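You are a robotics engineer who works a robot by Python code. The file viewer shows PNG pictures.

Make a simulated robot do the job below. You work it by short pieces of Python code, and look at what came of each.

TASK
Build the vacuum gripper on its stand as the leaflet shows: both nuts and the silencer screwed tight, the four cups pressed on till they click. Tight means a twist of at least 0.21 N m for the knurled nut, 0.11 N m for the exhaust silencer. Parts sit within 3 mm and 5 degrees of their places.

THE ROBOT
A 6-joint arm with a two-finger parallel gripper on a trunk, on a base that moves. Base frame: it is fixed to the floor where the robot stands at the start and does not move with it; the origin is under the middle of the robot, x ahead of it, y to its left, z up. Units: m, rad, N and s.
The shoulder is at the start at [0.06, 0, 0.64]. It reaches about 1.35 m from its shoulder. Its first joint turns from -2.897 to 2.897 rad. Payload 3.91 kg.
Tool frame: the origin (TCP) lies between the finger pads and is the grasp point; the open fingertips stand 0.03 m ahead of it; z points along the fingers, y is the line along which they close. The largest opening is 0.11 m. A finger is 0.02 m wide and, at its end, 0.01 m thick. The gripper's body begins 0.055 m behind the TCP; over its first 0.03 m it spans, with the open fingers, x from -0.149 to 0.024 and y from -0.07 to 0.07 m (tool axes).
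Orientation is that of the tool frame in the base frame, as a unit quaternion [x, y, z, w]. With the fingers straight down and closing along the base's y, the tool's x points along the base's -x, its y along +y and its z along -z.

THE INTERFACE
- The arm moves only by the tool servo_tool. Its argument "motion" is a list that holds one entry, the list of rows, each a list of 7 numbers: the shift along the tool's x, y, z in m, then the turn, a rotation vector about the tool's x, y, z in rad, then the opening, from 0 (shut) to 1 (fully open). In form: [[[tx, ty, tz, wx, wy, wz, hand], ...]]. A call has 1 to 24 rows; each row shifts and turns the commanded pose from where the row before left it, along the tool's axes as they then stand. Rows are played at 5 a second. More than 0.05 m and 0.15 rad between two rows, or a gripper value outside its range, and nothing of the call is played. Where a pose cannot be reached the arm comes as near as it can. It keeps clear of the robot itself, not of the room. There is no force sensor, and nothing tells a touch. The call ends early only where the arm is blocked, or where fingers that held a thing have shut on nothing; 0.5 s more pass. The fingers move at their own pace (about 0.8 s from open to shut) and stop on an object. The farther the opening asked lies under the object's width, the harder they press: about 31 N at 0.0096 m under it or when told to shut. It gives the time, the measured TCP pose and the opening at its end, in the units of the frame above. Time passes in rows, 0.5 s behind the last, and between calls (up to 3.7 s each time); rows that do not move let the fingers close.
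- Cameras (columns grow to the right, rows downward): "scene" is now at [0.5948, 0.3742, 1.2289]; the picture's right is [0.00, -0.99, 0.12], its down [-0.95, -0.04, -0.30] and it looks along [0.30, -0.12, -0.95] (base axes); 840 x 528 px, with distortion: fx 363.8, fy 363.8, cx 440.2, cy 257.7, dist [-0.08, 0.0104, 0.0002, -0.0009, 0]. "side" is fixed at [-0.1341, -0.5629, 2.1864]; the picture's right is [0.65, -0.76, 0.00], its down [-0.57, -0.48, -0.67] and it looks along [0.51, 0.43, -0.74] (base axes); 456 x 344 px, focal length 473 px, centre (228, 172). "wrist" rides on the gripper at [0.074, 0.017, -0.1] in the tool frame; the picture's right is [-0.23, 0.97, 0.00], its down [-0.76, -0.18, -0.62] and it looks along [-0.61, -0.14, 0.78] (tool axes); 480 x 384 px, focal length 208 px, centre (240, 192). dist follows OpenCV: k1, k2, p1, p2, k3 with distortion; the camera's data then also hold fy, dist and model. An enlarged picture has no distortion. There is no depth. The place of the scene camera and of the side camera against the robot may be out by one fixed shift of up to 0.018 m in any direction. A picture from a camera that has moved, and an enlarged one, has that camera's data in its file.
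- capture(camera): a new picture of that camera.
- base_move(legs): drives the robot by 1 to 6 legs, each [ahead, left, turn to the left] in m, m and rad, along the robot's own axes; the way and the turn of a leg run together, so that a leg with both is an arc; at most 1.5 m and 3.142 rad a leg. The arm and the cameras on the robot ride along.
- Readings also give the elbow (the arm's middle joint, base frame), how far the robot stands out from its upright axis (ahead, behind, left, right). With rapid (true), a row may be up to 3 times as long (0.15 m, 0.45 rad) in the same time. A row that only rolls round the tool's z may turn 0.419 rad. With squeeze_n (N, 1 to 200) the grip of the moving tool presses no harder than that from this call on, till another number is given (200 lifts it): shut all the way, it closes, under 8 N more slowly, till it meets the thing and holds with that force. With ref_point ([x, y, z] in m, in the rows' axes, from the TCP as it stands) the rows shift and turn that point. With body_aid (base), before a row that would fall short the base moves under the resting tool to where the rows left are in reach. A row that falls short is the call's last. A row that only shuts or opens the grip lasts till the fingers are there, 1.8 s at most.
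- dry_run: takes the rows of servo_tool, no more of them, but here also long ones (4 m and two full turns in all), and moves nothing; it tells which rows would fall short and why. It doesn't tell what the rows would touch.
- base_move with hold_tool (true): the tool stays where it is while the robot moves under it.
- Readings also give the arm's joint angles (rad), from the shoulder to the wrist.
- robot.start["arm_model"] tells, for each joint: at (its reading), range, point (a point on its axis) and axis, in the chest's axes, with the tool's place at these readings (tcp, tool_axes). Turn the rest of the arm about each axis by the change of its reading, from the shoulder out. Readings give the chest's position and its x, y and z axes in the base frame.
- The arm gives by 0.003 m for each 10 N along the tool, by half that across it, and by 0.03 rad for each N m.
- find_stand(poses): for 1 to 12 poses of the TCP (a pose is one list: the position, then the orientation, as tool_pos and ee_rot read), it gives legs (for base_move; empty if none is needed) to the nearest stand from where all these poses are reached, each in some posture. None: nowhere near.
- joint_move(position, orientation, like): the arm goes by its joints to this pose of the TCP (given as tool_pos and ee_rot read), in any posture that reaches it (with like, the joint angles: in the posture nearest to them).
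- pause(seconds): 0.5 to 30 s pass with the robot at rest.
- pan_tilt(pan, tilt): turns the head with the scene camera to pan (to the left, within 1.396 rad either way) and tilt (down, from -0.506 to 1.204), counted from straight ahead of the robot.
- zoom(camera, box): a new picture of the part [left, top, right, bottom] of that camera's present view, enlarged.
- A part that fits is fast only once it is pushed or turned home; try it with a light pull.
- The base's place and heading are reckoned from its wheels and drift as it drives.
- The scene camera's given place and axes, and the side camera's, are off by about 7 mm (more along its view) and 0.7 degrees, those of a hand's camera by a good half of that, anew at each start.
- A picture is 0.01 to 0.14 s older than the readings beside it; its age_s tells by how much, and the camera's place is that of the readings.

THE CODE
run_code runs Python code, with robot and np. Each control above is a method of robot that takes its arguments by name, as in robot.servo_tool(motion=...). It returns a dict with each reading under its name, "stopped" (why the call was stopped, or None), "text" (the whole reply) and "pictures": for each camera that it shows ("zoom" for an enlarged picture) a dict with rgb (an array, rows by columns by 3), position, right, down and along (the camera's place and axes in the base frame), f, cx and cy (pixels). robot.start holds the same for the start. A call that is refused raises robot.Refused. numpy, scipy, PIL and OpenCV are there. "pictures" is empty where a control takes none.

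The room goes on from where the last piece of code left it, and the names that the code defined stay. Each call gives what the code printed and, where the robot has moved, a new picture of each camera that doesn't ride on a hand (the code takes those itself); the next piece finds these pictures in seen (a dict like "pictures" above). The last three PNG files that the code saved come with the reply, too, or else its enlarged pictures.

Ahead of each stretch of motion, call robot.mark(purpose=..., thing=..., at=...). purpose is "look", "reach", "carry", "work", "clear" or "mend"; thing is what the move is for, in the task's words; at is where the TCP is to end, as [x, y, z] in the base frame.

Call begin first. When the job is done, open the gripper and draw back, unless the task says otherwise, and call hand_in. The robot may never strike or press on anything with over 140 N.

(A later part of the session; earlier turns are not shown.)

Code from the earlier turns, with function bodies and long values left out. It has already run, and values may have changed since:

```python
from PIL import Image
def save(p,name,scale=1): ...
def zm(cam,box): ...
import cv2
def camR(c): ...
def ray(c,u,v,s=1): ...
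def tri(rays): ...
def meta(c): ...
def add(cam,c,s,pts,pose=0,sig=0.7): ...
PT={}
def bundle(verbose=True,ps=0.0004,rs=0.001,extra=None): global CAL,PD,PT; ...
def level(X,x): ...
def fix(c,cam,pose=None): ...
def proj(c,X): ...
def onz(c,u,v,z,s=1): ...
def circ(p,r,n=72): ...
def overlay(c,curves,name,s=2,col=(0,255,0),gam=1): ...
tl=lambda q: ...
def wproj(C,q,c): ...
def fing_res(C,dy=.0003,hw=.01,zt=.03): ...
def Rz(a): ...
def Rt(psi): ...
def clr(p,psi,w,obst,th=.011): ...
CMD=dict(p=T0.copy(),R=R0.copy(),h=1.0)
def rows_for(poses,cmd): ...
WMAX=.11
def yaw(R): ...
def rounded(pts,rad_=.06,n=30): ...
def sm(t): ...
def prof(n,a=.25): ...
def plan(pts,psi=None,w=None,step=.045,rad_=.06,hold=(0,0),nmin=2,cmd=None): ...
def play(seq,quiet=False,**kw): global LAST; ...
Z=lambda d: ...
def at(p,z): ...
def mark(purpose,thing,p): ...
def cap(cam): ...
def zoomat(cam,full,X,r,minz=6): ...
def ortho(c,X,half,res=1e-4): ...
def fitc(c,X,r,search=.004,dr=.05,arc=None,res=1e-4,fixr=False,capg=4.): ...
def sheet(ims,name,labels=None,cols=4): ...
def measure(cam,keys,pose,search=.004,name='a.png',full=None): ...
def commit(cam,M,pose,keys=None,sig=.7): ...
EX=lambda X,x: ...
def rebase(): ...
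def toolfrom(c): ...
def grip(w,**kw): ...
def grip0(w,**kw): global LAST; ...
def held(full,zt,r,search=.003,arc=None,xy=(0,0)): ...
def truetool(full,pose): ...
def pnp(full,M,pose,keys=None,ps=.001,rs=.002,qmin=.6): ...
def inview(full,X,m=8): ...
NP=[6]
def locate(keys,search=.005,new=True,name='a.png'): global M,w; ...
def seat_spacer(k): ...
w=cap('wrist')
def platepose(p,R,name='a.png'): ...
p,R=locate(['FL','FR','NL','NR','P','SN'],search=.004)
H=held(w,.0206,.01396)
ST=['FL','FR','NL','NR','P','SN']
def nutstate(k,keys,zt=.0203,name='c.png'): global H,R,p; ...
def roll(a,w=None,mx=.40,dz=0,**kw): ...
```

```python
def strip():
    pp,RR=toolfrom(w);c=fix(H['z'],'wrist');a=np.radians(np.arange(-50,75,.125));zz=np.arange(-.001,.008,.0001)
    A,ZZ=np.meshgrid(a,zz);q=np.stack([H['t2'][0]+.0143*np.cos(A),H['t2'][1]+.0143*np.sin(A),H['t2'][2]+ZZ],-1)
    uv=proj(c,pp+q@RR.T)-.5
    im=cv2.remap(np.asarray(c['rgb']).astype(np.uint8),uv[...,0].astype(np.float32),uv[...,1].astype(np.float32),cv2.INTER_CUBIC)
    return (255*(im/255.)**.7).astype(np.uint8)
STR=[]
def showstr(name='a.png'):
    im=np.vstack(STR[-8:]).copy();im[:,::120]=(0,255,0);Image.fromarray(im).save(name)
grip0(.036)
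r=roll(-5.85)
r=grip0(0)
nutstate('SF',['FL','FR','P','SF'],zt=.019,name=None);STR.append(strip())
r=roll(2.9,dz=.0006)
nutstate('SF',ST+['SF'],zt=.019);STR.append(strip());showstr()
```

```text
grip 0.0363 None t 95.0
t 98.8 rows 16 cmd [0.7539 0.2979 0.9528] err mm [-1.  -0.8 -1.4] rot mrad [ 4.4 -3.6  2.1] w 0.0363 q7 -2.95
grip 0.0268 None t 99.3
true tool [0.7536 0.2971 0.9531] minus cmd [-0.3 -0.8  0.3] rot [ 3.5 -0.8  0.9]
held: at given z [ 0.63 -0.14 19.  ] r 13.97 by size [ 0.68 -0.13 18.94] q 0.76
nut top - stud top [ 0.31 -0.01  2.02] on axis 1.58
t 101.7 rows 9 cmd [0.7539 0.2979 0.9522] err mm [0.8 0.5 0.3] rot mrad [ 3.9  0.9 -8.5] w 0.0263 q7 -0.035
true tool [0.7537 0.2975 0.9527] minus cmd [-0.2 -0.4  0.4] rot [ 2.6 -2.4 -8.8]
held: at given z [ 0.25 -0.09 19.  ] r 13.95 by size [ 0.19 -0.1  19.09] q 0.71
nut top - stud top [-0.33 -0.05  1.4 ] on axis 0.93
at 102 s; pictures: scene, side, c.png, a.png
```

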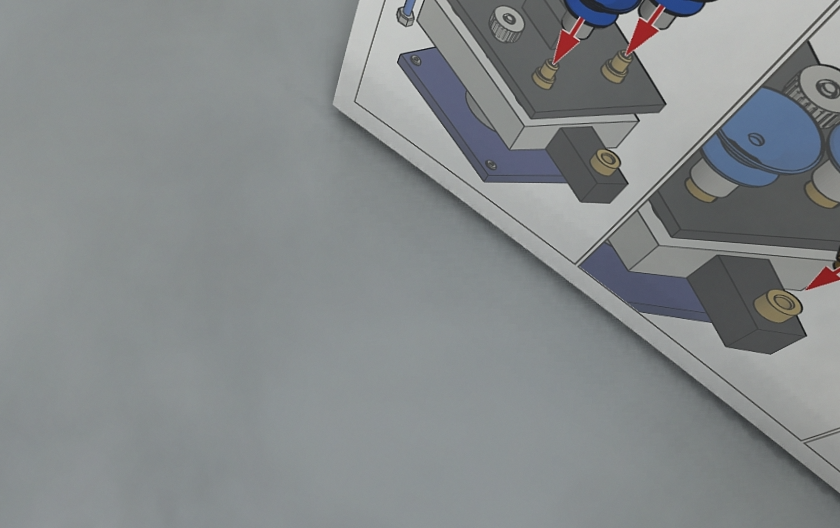

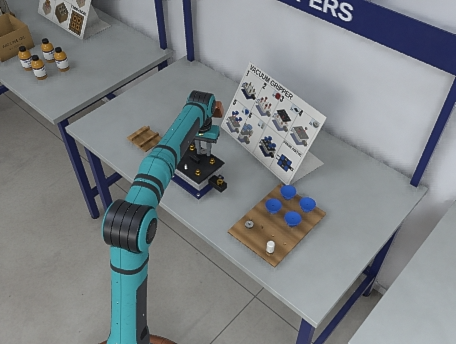

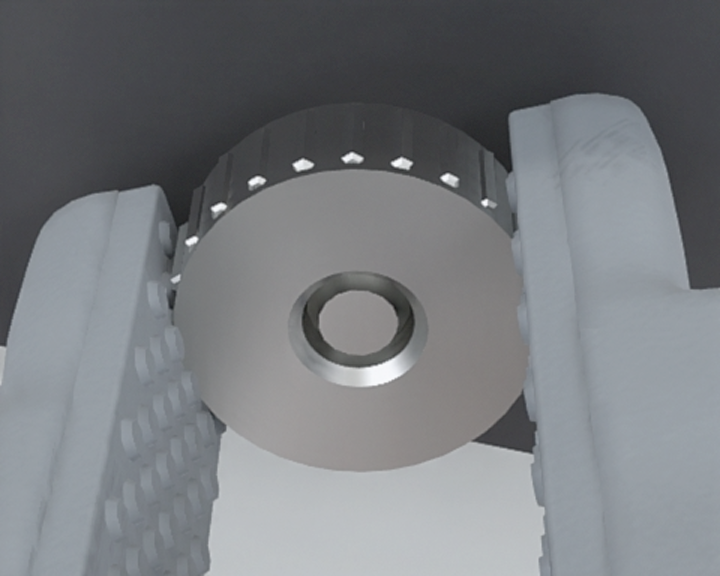

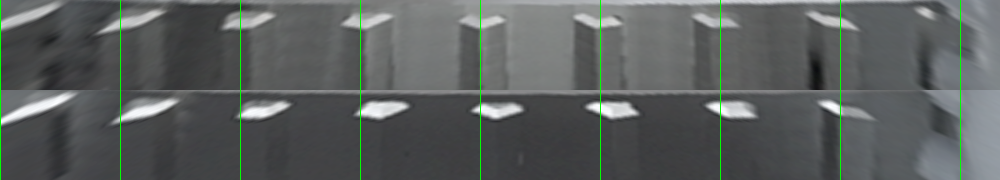

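```python
r=roll(2.95,dz=.0006)
nutstate('SF',ST+['SF'],zt=.019);STR.append(strip());showstr()
```

```text
t 103.9 rows 9 cmd [0.7539 0.2979 0.9516] err mm [-0.3 -0.1  0.4] rot mrad [-2.5  1.3 -2.5] w 0.0263 q7 2.909
true tool [0.7542 0.2974 0.9519] minus cmd [ 0.2 -0.5  0.3] rot [-3.7  1.4 -0.4]
held: at given z [ 0.14 -0.13 19.  ] r 13.97 by size [ 0.21 -0.11 18.89] q 0.76
nut top - stud top [0.3  0.12 0.88] on axis 0.43
at 104 s; pictures: scene, side, c.png, a.png
```

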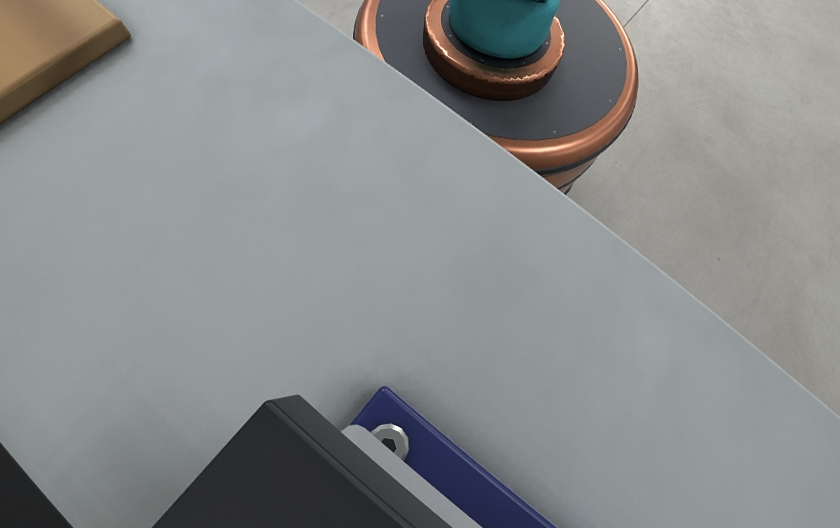

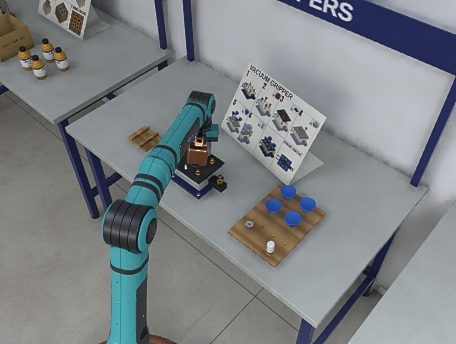

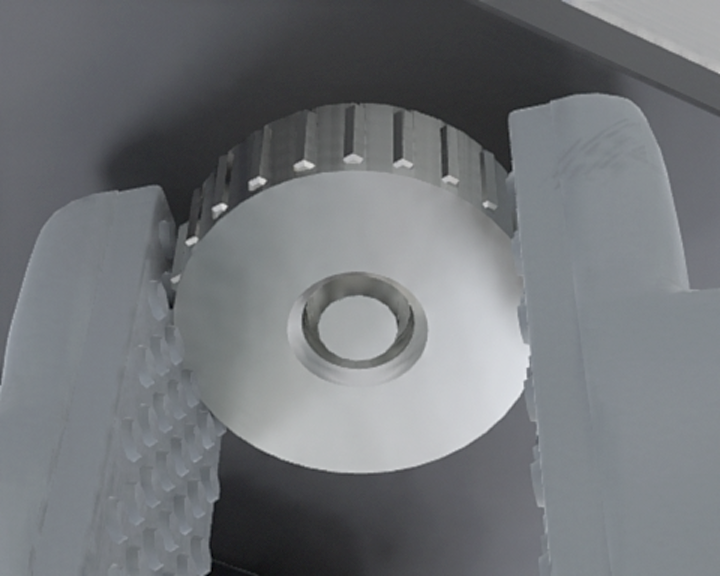

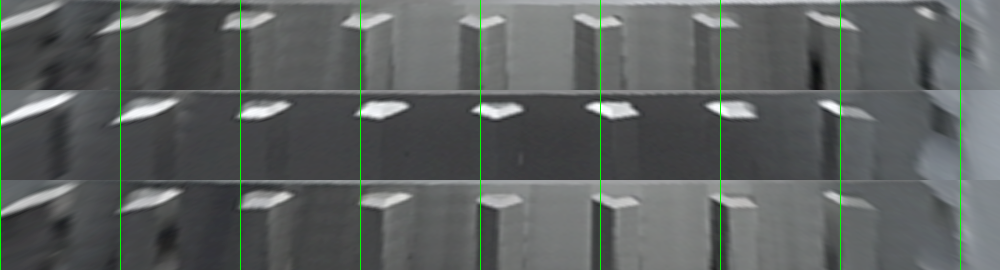

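```python
grip0(.036)
r=roll(-5.85)
r=grip0(0)
STR.clear();nutstate('SF',['FL','FR','P','SF'],zt=.019,name=None);STR.append(strip())
r=roll(2.9,dz=.0005)
nutstate('SF',ST+['SF'],zt=.019);STR.append(strip());showstr()
```

```text
grip 0.0357 None t 104.5
t 108.5 rows 16 cmd [0.7539 0.2979 0.9516] err mm [-1.1 -0.4 -0.3] rot mrad [-2.  -0.2 -2.1] w 0.0357 q7 -2.941
grip 0.0266 None t 109.3
true tool [0.7539 0.2973 0.9509] minus cmd [-0.  -0.6 -0.7] rot [-1.2  0.4  0.1]
held: at given z [-0.39 -0.32 19.  ] r 14.08 by size [ 0.27 -0.14 18.03] q 0.76
nut top - stud top [ 0.21 -0.    0.73] on axis 0.43
t 111.6 rows 9 cmd [0.7539 0.2979 0.9511] err mm [ 0.4  0.7 -1.2] rot mrad [ 4.8 -3.   1.6] w 0.0263 q7 -0.045
true tool [0.7539 0.2976 0.9503] minus cmd [-0.1 -0.4 -0.8] rot [ 4.8 -2.2  0.6]
held: at given z [-0.35 -0.28 19.  ] r 14.07 by size [ 0.25 -0.11 18.11] q 0.68
nut top - stud top [-0.23 -0.04  0.07] on axis -0.25
at 112 s; pictures: scene, side, c.png, a.png
```

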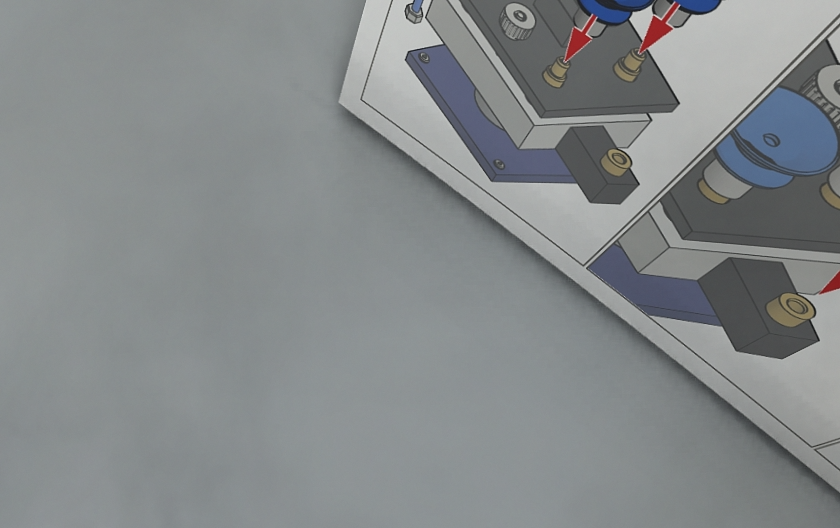

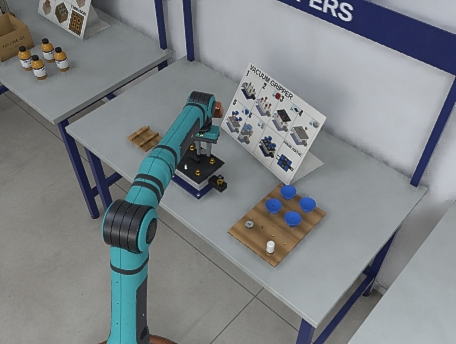

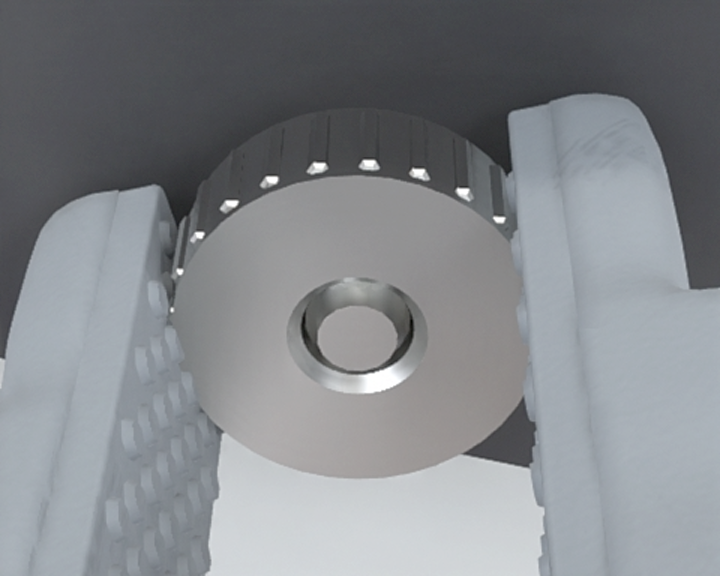

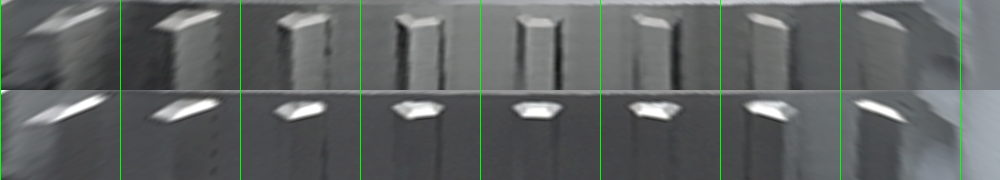

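```python
r=roll(2.95,dz=.0003)
nutstate('SF',ST+['SF'],zt=.018);STR.append(strip());showstr()
s2=zoomat('side',cap('side'),PT['SF'],.03);overlay(s2,[],'b.png',2.5,gam=.7);
```

```text
t 113.9 rows 9 cmd [0.7539 0.2979 0.9508] err mm [-0.4 -0.3 -2.6] rot mrad [-3.2  3.2 -0.6] w 0.0263 q7 2.908
true tool [0.7539 0.2974 0.9496] minus cmd [-0.1 -0.5 -1.2] rot [-2.   3.8 -0.2]
held: at given z [ 0.27 -0.12 18.  ] r 13.96 by size [ 0.29 -0.11 17.96] q 0.75
nut top - stud top [ 0.04  0.17 -0.53] on axis -0.67
at 114 s; pictures: scene, side, c.png, a.png, b.png
```

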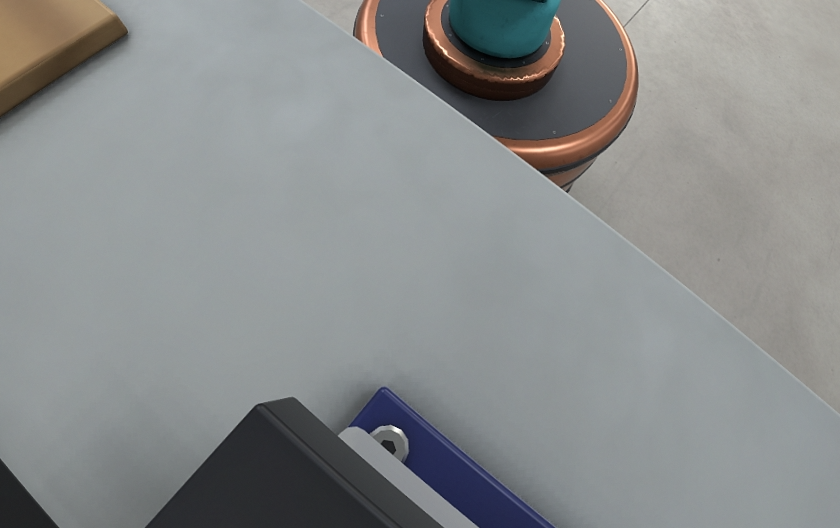

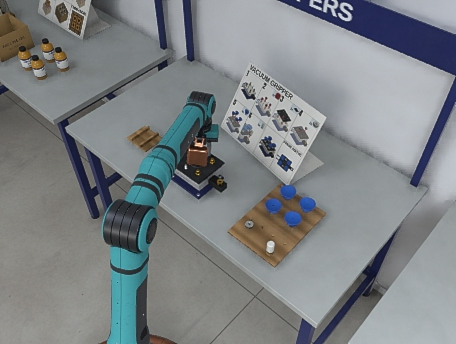

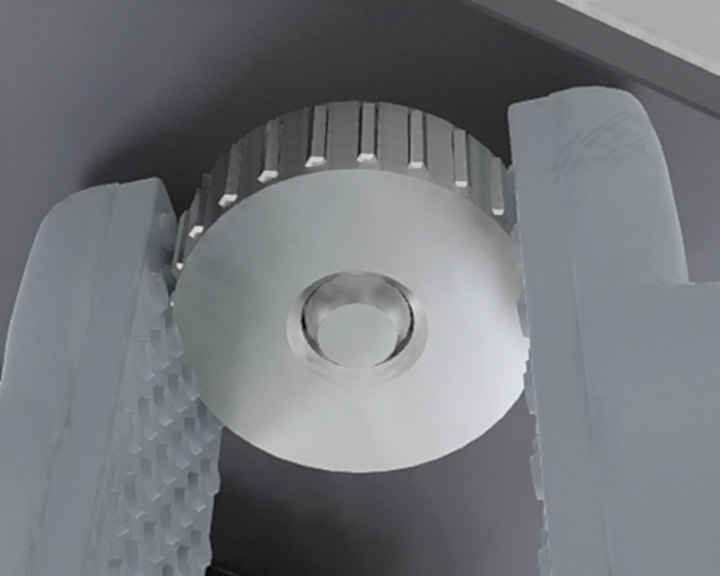

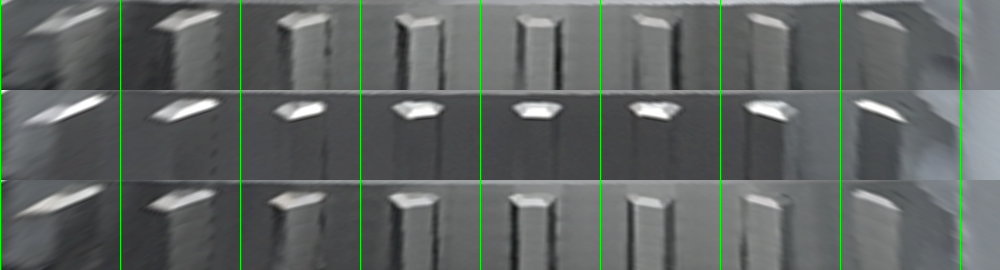

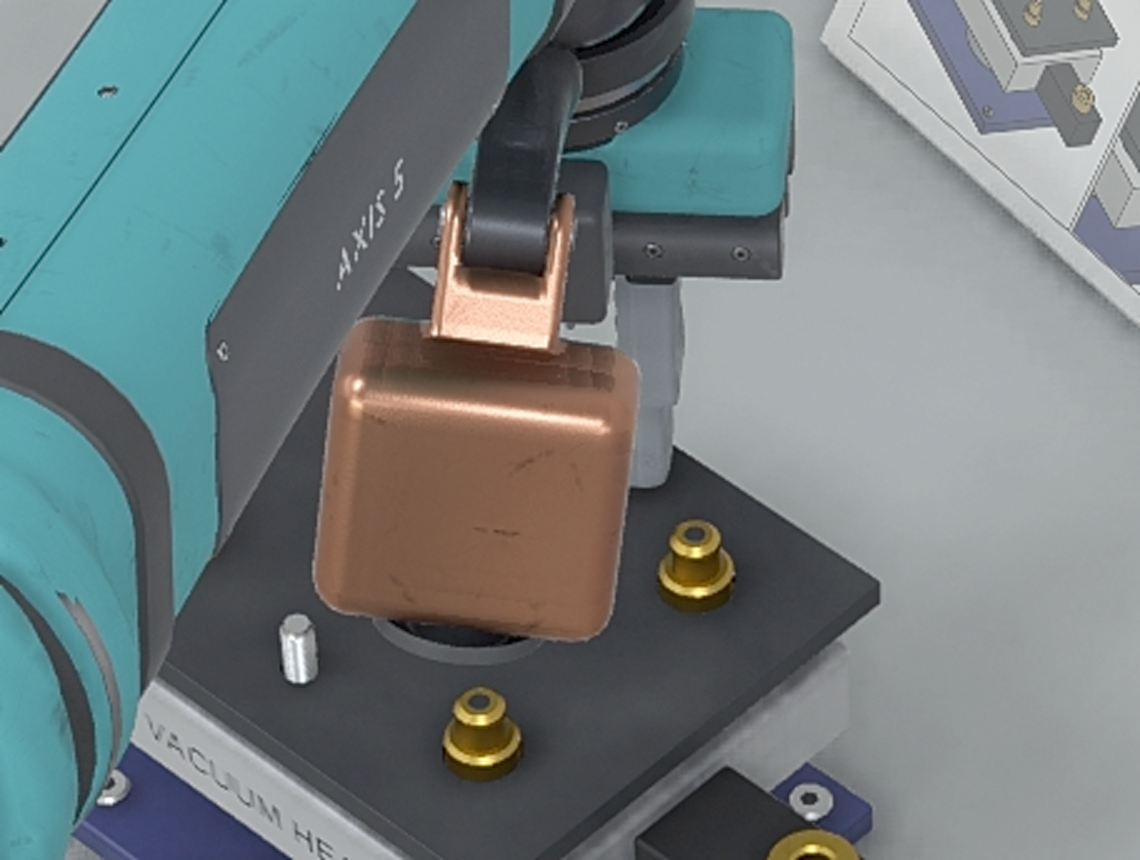

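```python
grip0(.036)
r=roll(-5.85,dz=-.0005)
r=grip0(0)
STR.clear();nutstate('SF',['FL','FR','P','SF'],zt=.019,name=None);STR.append(strip())
r=roll(1.5)
nutstate('SF',ST+['SF'],zt=.019);STR.append(strip());showstr()
```

```text
grip 0.0354 None t 114.7
t 118.4 rows 16 cmd [0.7539 0.2979 0.9513] err mm [-0.9 -0.7 -2.2] rot mrad [-0.2  2.   2.1] w 0.0354 q7 -2.946
grip 0.027 None t 119.6
true tool [0.7543 0.2973 0.9499] minus cmd [ 0.4 -0.6 -1.4] rot [-0.1  3.7  1.1]
held: at given z [-0.63 -0.31 19.  ] r 14.08 by size [ 0.04 -0.13 18.03] q 0.77
nut top - stud top [ 0.32 -0.03 -0.29] on axis -0.74
t 121.2 rows 5 cmd [0.7539 0.2979 0.9513] err mm [-0.1  0.4 -2.7] rot mrad [5.2 3.6 3. ] w 0.0265 q7 -1.45
true tool [0.7538 0.2976 0.9497] minus cmd [-0.2 -0.3 -1.6] rot [6.2 4.  3.8]
held: at given z [ 0.07 -0.23 19.  ] r 14.06 by size [ 0.6  -0.09 18.21] q 0.74
nut top - stud top [ 0.01 -0.29 -0.66] on axis -1.07
at 121 s; pictures: scene, side, c.png, a.png
```

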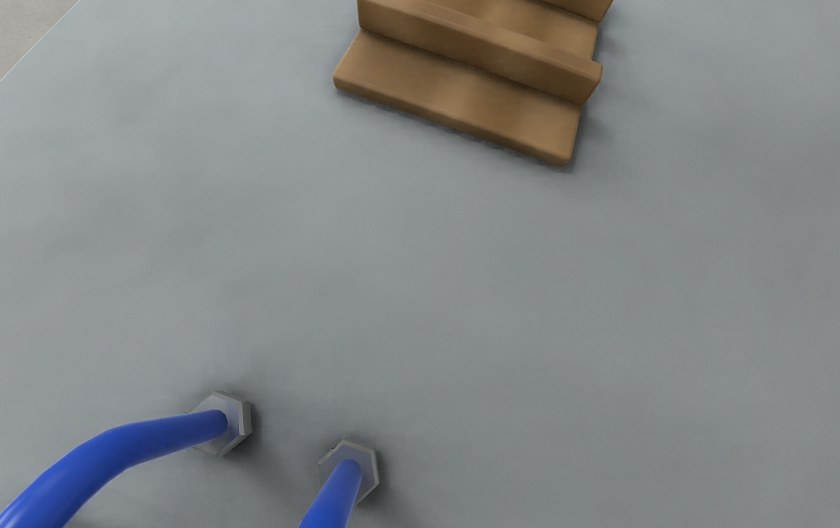

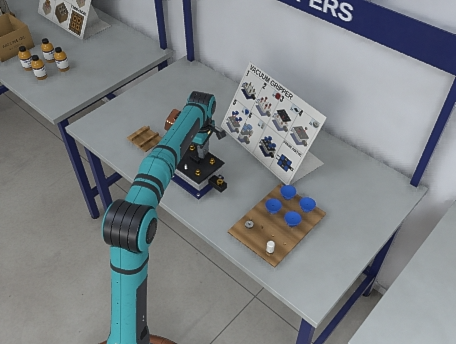

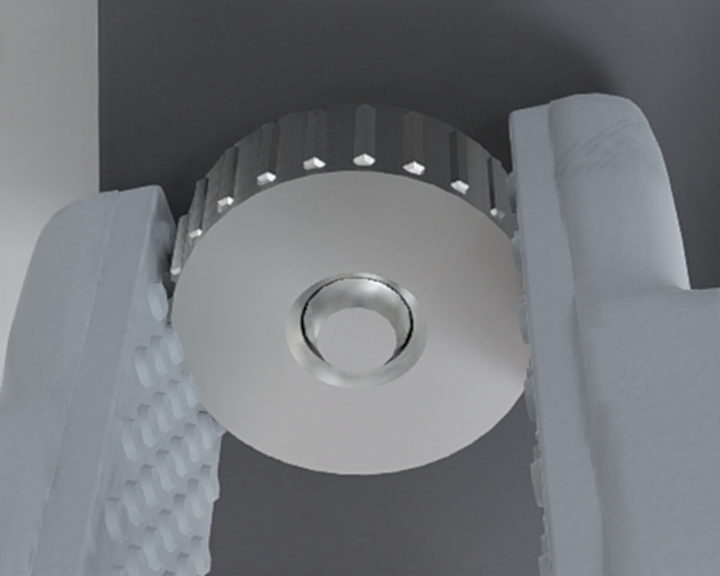

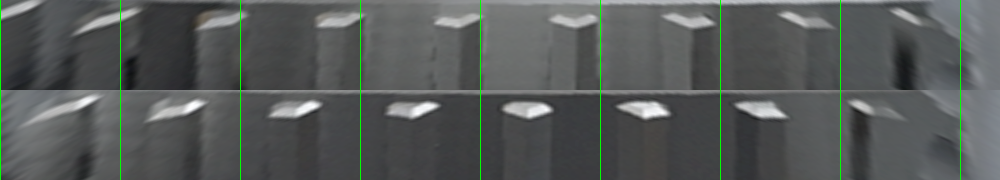

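```python
r=roll(.655,mx=.25)
nutstate('SF',ST+['SF'],zt=.019);STR.append(strip());showstr()
```

```text
t 122.3 rows 3 cmd [0.7539 0.2979 0.9513] err mm [ 0.7 -0.2 -2.1] rot mrad [ 1.1 -1.7  6. ] w 0.0269 q7 -0.798
true tool [0.7534 0.2964 0.9496] minus cmd [-0.6 -1.5 -1.7] rot [ 1.8 -1.   8.7]
held: at given z [-1.35 -0.21 19.  ] r 14.04 by size [-0.9  -0.09 18.34] q 0.72
nut top - stud top [-0.16 -0.23 -0.88] on axis -1.27
at 122 s; pictures: scene, side, c.png, a.png
```

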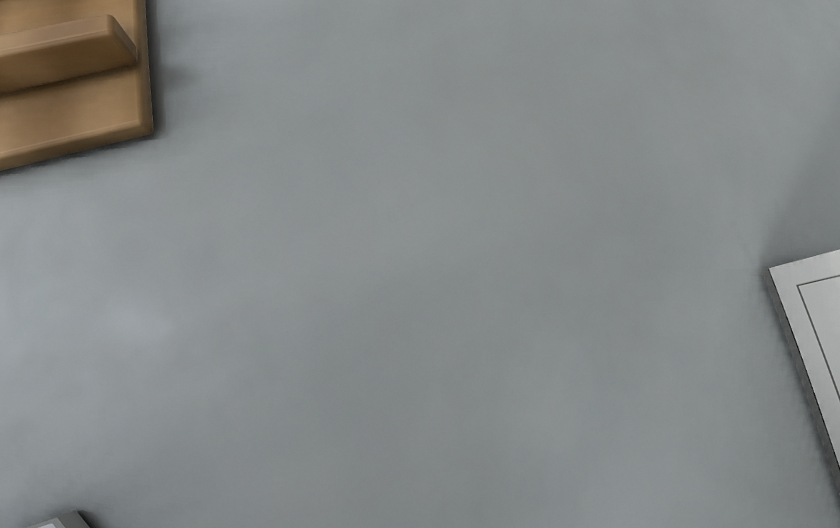

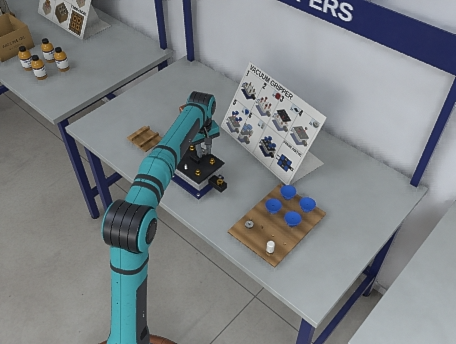

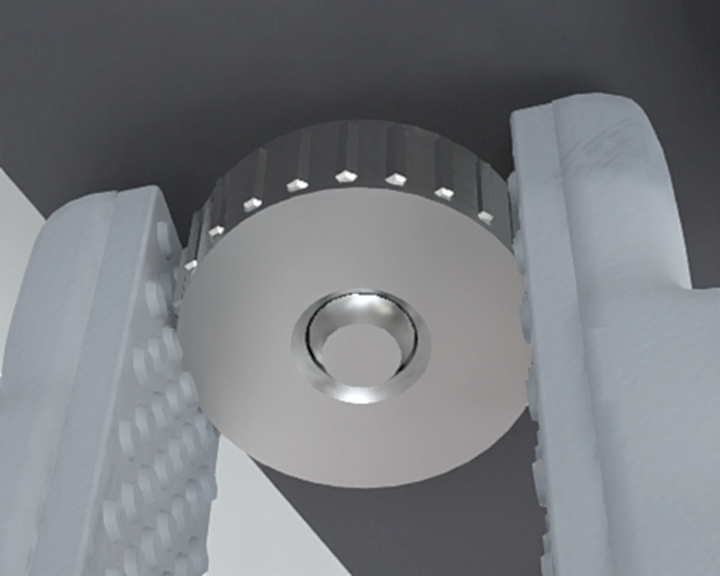

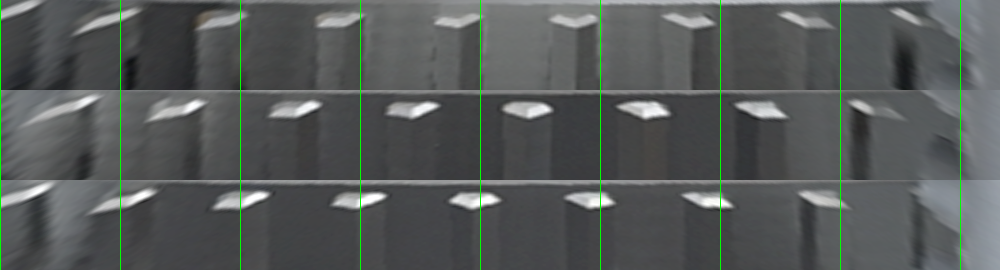

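```python
r=play([(CMD['p'],CMD['psi']-a,0) for a in (0,.09,.18)],squeeze_n=200)
nutstate('SF',ST+['SF'],zt=.019);STR.append(strip());showstr()
```

```text
t 123.3 rows 3 cmd [0.7539 0.2979 0.9513] err mm [ 0.6 -0.2 -2. ] rot mrad [0.  0.  8.9] w 0.0269 q7 -0.62
true tool [0.7531 0.2964 0.9498] minus cmd [-0.9 -1.5 -1.5] rot [ 0.2 -0.4  9.8]
held: at given z [-1.46 -0.23 19.  ] r 14.03 by size [-1.06 -0.12 18.43] q 0.72
nut top - stud top [-0.21 -0.21 -0.76] on axis -1.18
at 123 s; pictures: scene, side, c.png, a.png
```

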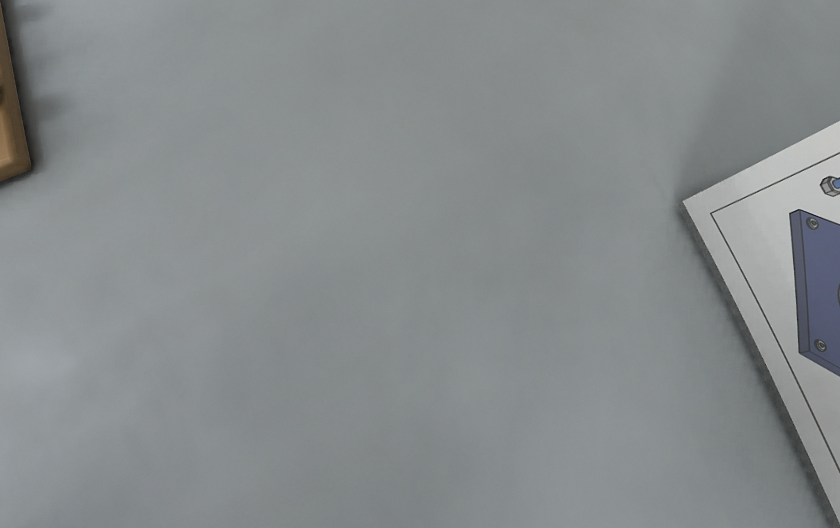

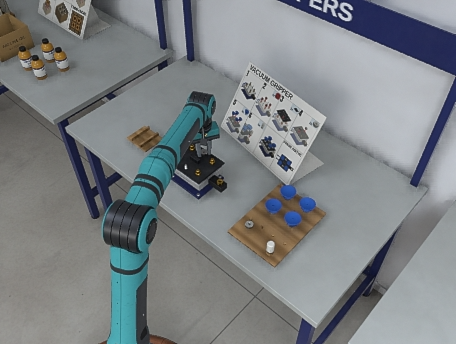

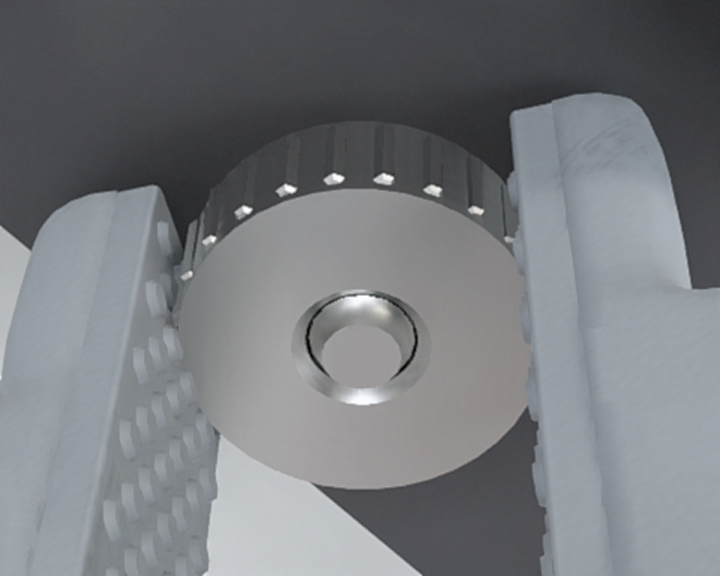

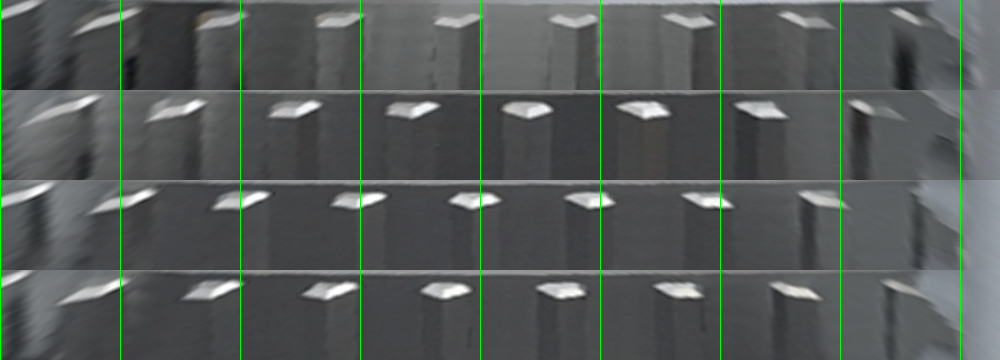

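```python
r=play([(CMD['p'],CMD['psi']-a,0) for a in (.09,.18)])
nutstate('SF',ST+['SF'],zt=.019);STR.append(strip());showstr()
```

```text
t 124.2 rows 2 cmd [0.7539 0.2979 0.9513] err mm [ 0.7 -0.  -1.6] rot mrad [0.2 4.5 5.5] w 0.027 q7 -0.436
true tool [0.7532 0.2968 0.9503] minus cmd [-0.8 -1.2 -1.1] rot [0.9 3.1 7.3]
held: at given z [-0.93 -0.11 19.  ] r 13.98 by size [-0.81 -0.08 18.84] q 0.73
nut top - stud top [-0.23 -0.15 -0.75] on axis -1.14
at 124 s; pictures: scene, side, c.png, a.png
```

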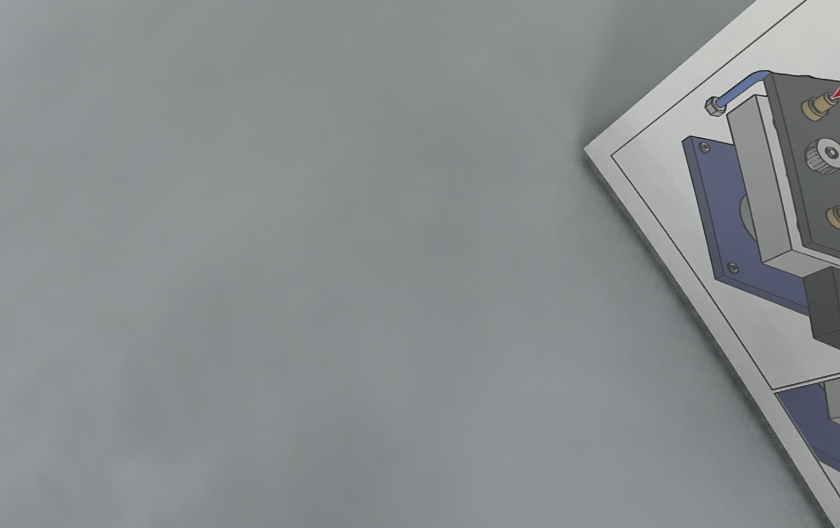

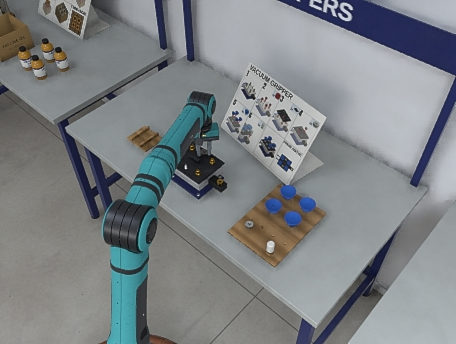

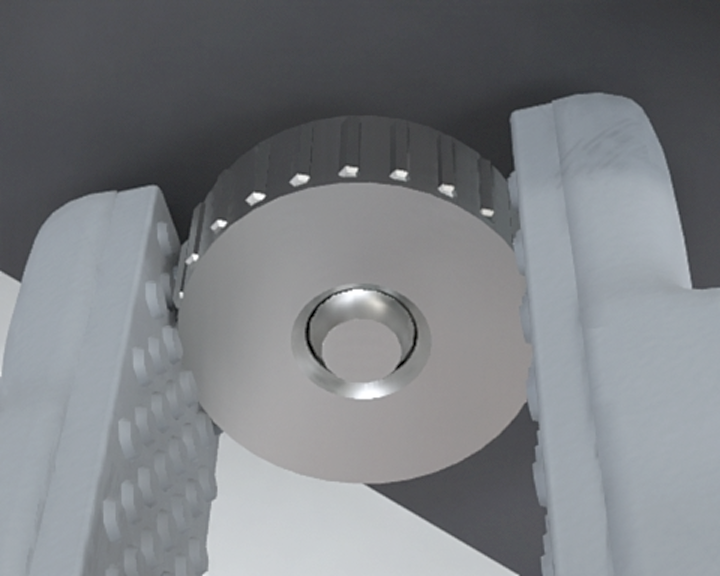

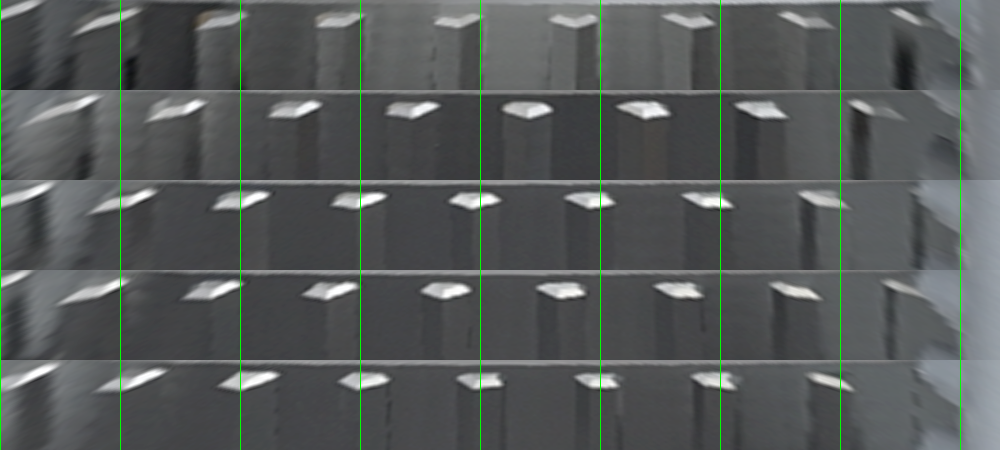

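```python
r=play([(CMD['p'],CMD['psi']-a,.08) for a in (.05,.2,.35)],squeeze_n=200);print(r['text'])
nutstate('SF',ST+['SF'],zt=.019);STR.append(strip());showstr()
```

```text
t 125.2 rows 3 cmd [0.7539 0.2979 0.9513] err mm [ 0.7  0.4 -2. ] rot mrad [1.9 0.5 9.8] w 0.0265 q7 -0.091
time: 125.2
tool_pos: [0.7546, 0.2983, 0.9493]
ee_rot: [-0.245, 0.97, 0.001, 0.0]
width: 0.0265
joint angles: [-0.407, 0.269, 0.0, 1.459, 0.002, 1.408, -0.091]
elbow: [0.2436, 0.08, 1.201]
joints allow a turn about the tool's z of: [2.967, -2.793]
robot x, y, heading: [-0.002, -0.0016, 0.002]
stands out: [0.907, 0.305, 0.39, 0.305]
chest position: [0.0636, 0.0014, 0.6392]
chest axes: [[1.0, -0.0001, -0.0042], [0.0001, 1.0, -0.0014], [0.0042, 0.0014, 1.0]]
head pan, tilt: [-0.126, -0.309]
true tool [0.7534 0.2974 0.9504] minus cmd [-0.6 -0.5 -1. ] rot [ 1.3 -0.8 11.3]
held: at given z [-0.24 -0.12 19.  ] r 13.94 by size [-0.35 -0.15 19.17] q 0.72
nut top - stud top [-0.17 -0.03 -0.95] on axis -1.2
at 125 s; pictures: scene, side, c.png, a.png
```

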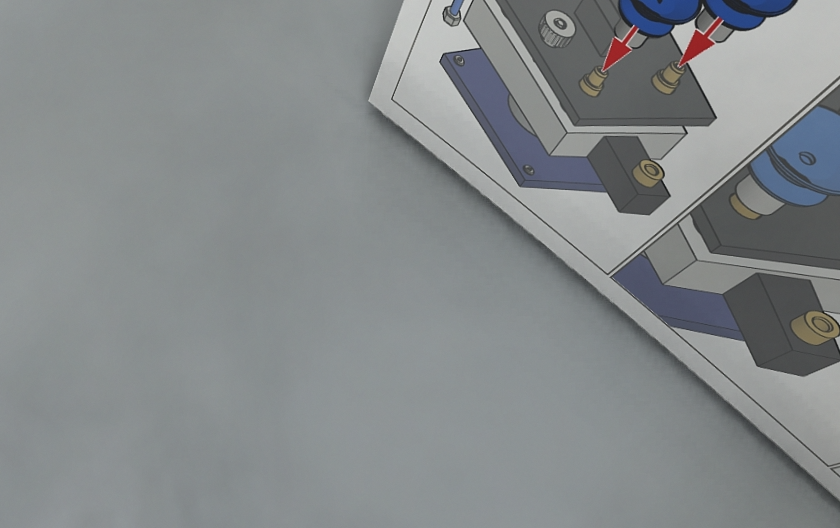

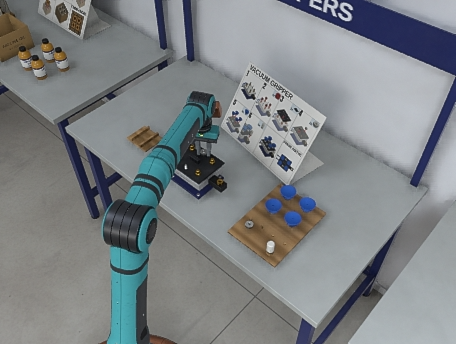

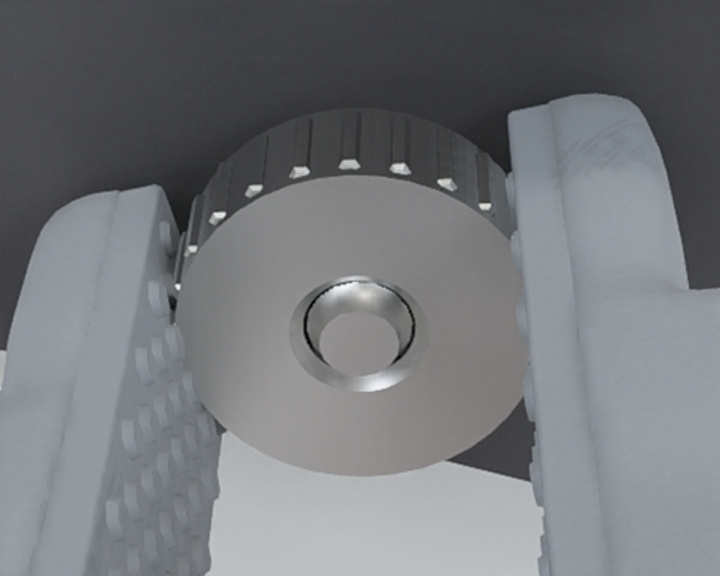

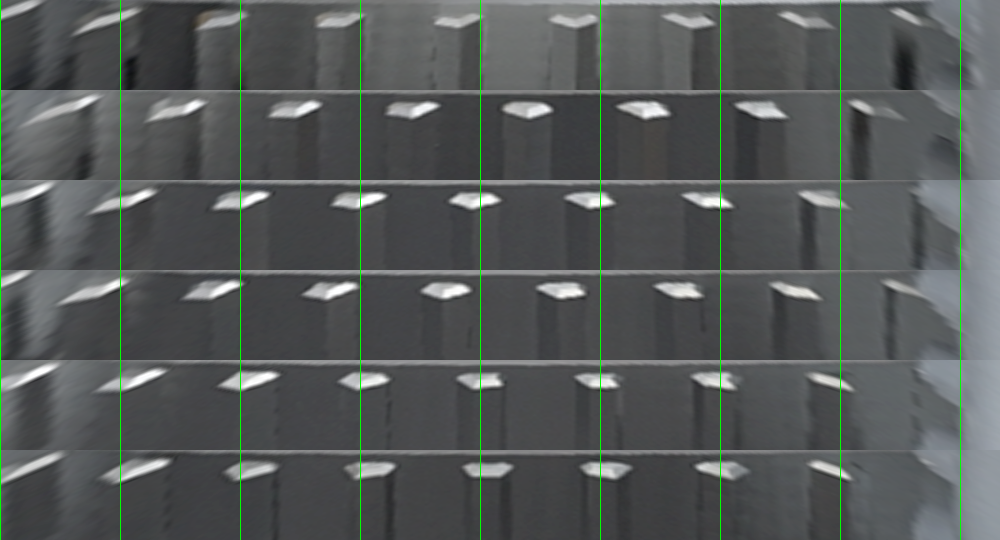

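```python
mark('clear','knurled nut',at(CMD['p'],1.0))
grip0(.038)
nutstate('SF',ST+['SF'],zt=.019,name=None)
g=PT['N1']
mark('reach','knurled nut',at(g,.864))
seq=plan([at(CMD['p'],1.025),at(g,1.01),at(g,.89)],psi=2.9,rad_=[.05,.08],hold=(.02,.02))
print(robot.dry_run(motion=[rows_for([(p_,Rt(a),h) for p_,a,h in seq[:24]],CMD)])['text'])
r=play(seq)
p,R=locate(['N1','pg1','pg2','SIL']);save(w,'b.png',2)
print(clr(PT['N1'],2.9,.038,[(PT['pg1'],.005),(PT['pg2'],.005)]))
```

```text
grip 0.0384 None t 125.8
true tool [0.7535 0.2978 0.9509] minus cmd [-0.4 -0.1 -0.4] rot [1.9 1.  3.1]
held: at given z [ 0.47 -0.4  19.  ] r 13.89 by size [ 0.06 -0.51 19.6 ] q 0.9
nut top - stud top [-0.24 -0.08 -0.84] on axis -1.21
every row is in reach
t 131.3 rows 22 cmd [0.6549 0.0017 0.89  ] err mm [-0.1  0.8 -1.2] rot mrad [ 6.2  1.3 -0.9] w 0.0384 q7 -2.899
N1 d mm [-1.37  0.25] r 14.04 q 1.0
pg1 d mm [-1.29  0.18] r 3.5 q 0.97
pg2 d mm [-1.35  0.23] r 3.5 q 0.98
SIL d mm [-1.37  0.17] r 9.46 q 0.89
pnp ['N1', 'pg1', 'pg2', 'SIL'] [-0.  -0.3 -0.2  0.3  0.1 -0.2  0.   0.1] [ 1.3 -0.2 -0.  -0.1 -0.3  0.1]
true tool [0.6545 0.0008 0.8889] minus cmd [-0.4 -0.9 -1.1] rot [ 5.8  2.4 -1.4]
0.0068814835785920596
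at 131 s; pictures: scene, side, a.png, b.png
```

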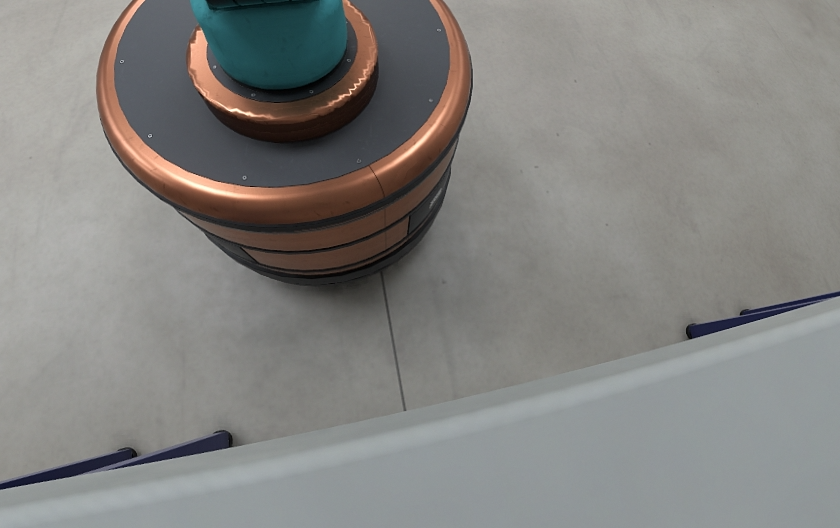

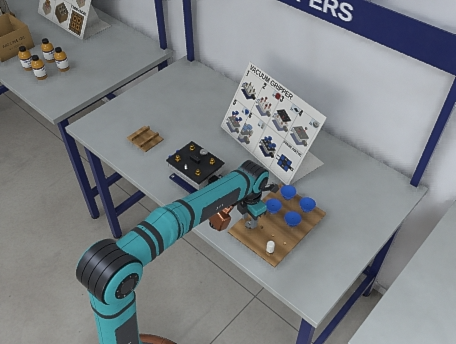

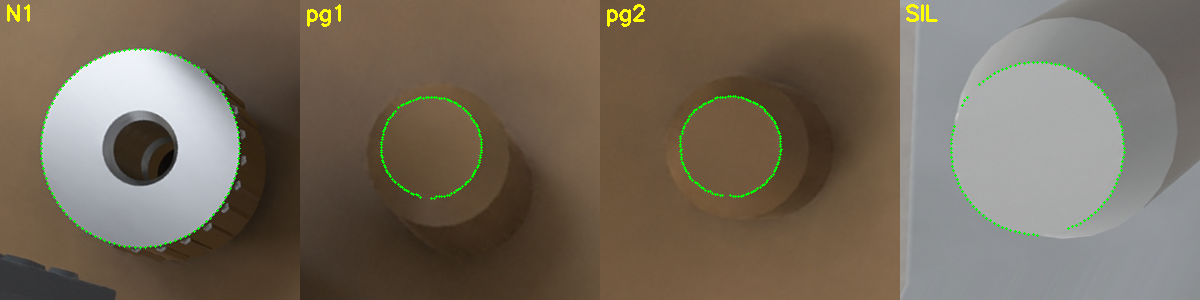

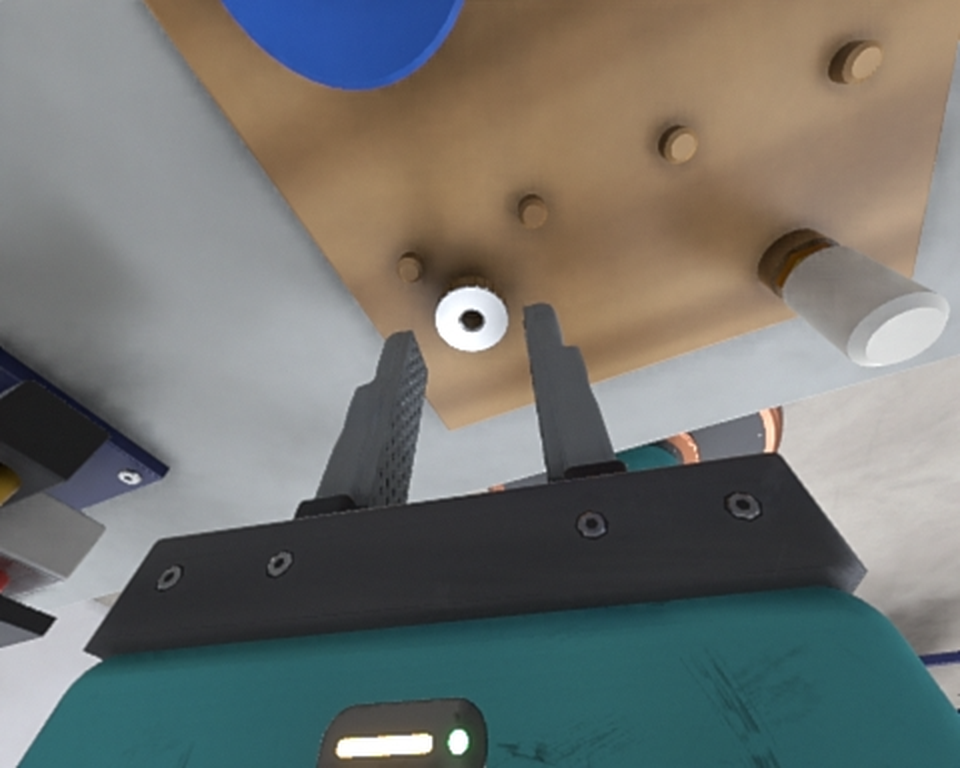

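```python
e=(p-CMD['p'])*[.6,.8,.7];g=PT['N1']-e
r=play(plan([at(g,.875),at(g,g[2]+.0203)],step=.012,rad_=.01))
r=grip0(0)
assert .022<r['width']<.031
t=PT['SN']+[-.0005,.0003,0]
mark('carry','knurled nut',at(t,.955))
seq=plan([at(CMD['p'],1.02),at(t,1.02),at(t,.975)],psi=3.4,rad_=[.10,.04],hold=(.04,.02))
print(robot.dry_run(motion=[rows_for([(p_,Rt(a),h) for p_,a,h in seq],CMD)])['text'])
r=play(seq)
p,R=locate(['FL','FR','NL','NR','P'],search=.004);save(w,'b.png',2)
H=held(w,.0203,.01396);b=p+R@(H['t2']+[0,0,.015]);print((PT['SN']-b)*1000)
```

```text
t 132.5 rows 4 cmd [0.6551 0.0025 0.8651] err mm [-0.7 -1.1 -1.6] rot mrad [ 6.2  1.3 -0.9] w 0.0384 q7 -2.899
grip 0.0265 None t 133.1
every row is in reach
t 137.2 rows 14 cmd [0.6596 0.3015 0.975 ] err mm [-1.7  0.2 -3. ] rot mrad [-2.5  3.7 -5.7] w 0.0265 q7 -2.929
FR d mm [-2.13 -0.52] r 2.72 q 1.0
NL d mm [-1.89 -0.71] r 2.7 q 1.0
NR d mm [-1.91 -0.46] r 2.71 q 1.0
P d mm [-2.1  -0.31] r 11.01 q 0.96
pnp ['FR', 'NL', 'NR', 'P'] [-0.1 -0.2 -0.  -0.1  0.   0.2  0.1 -0. ] [ 2.1  0.6  0.3 -0.4 -0.3  0.8]
true tool [0.6583 0.2996 0.974 ] minus cmd [-1.3 -1.9 -1. ] rot [-1.   3.3 -5.3]
held: at given z [-0.17 -0.22 20.3 ] r 14.02 by size [ 0.14 -0.13 19.83] q 0.73
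[ 1.8443  1.4783 -6.969 ]
at 137 s; pictures: scene, side, a.png, b.png
```

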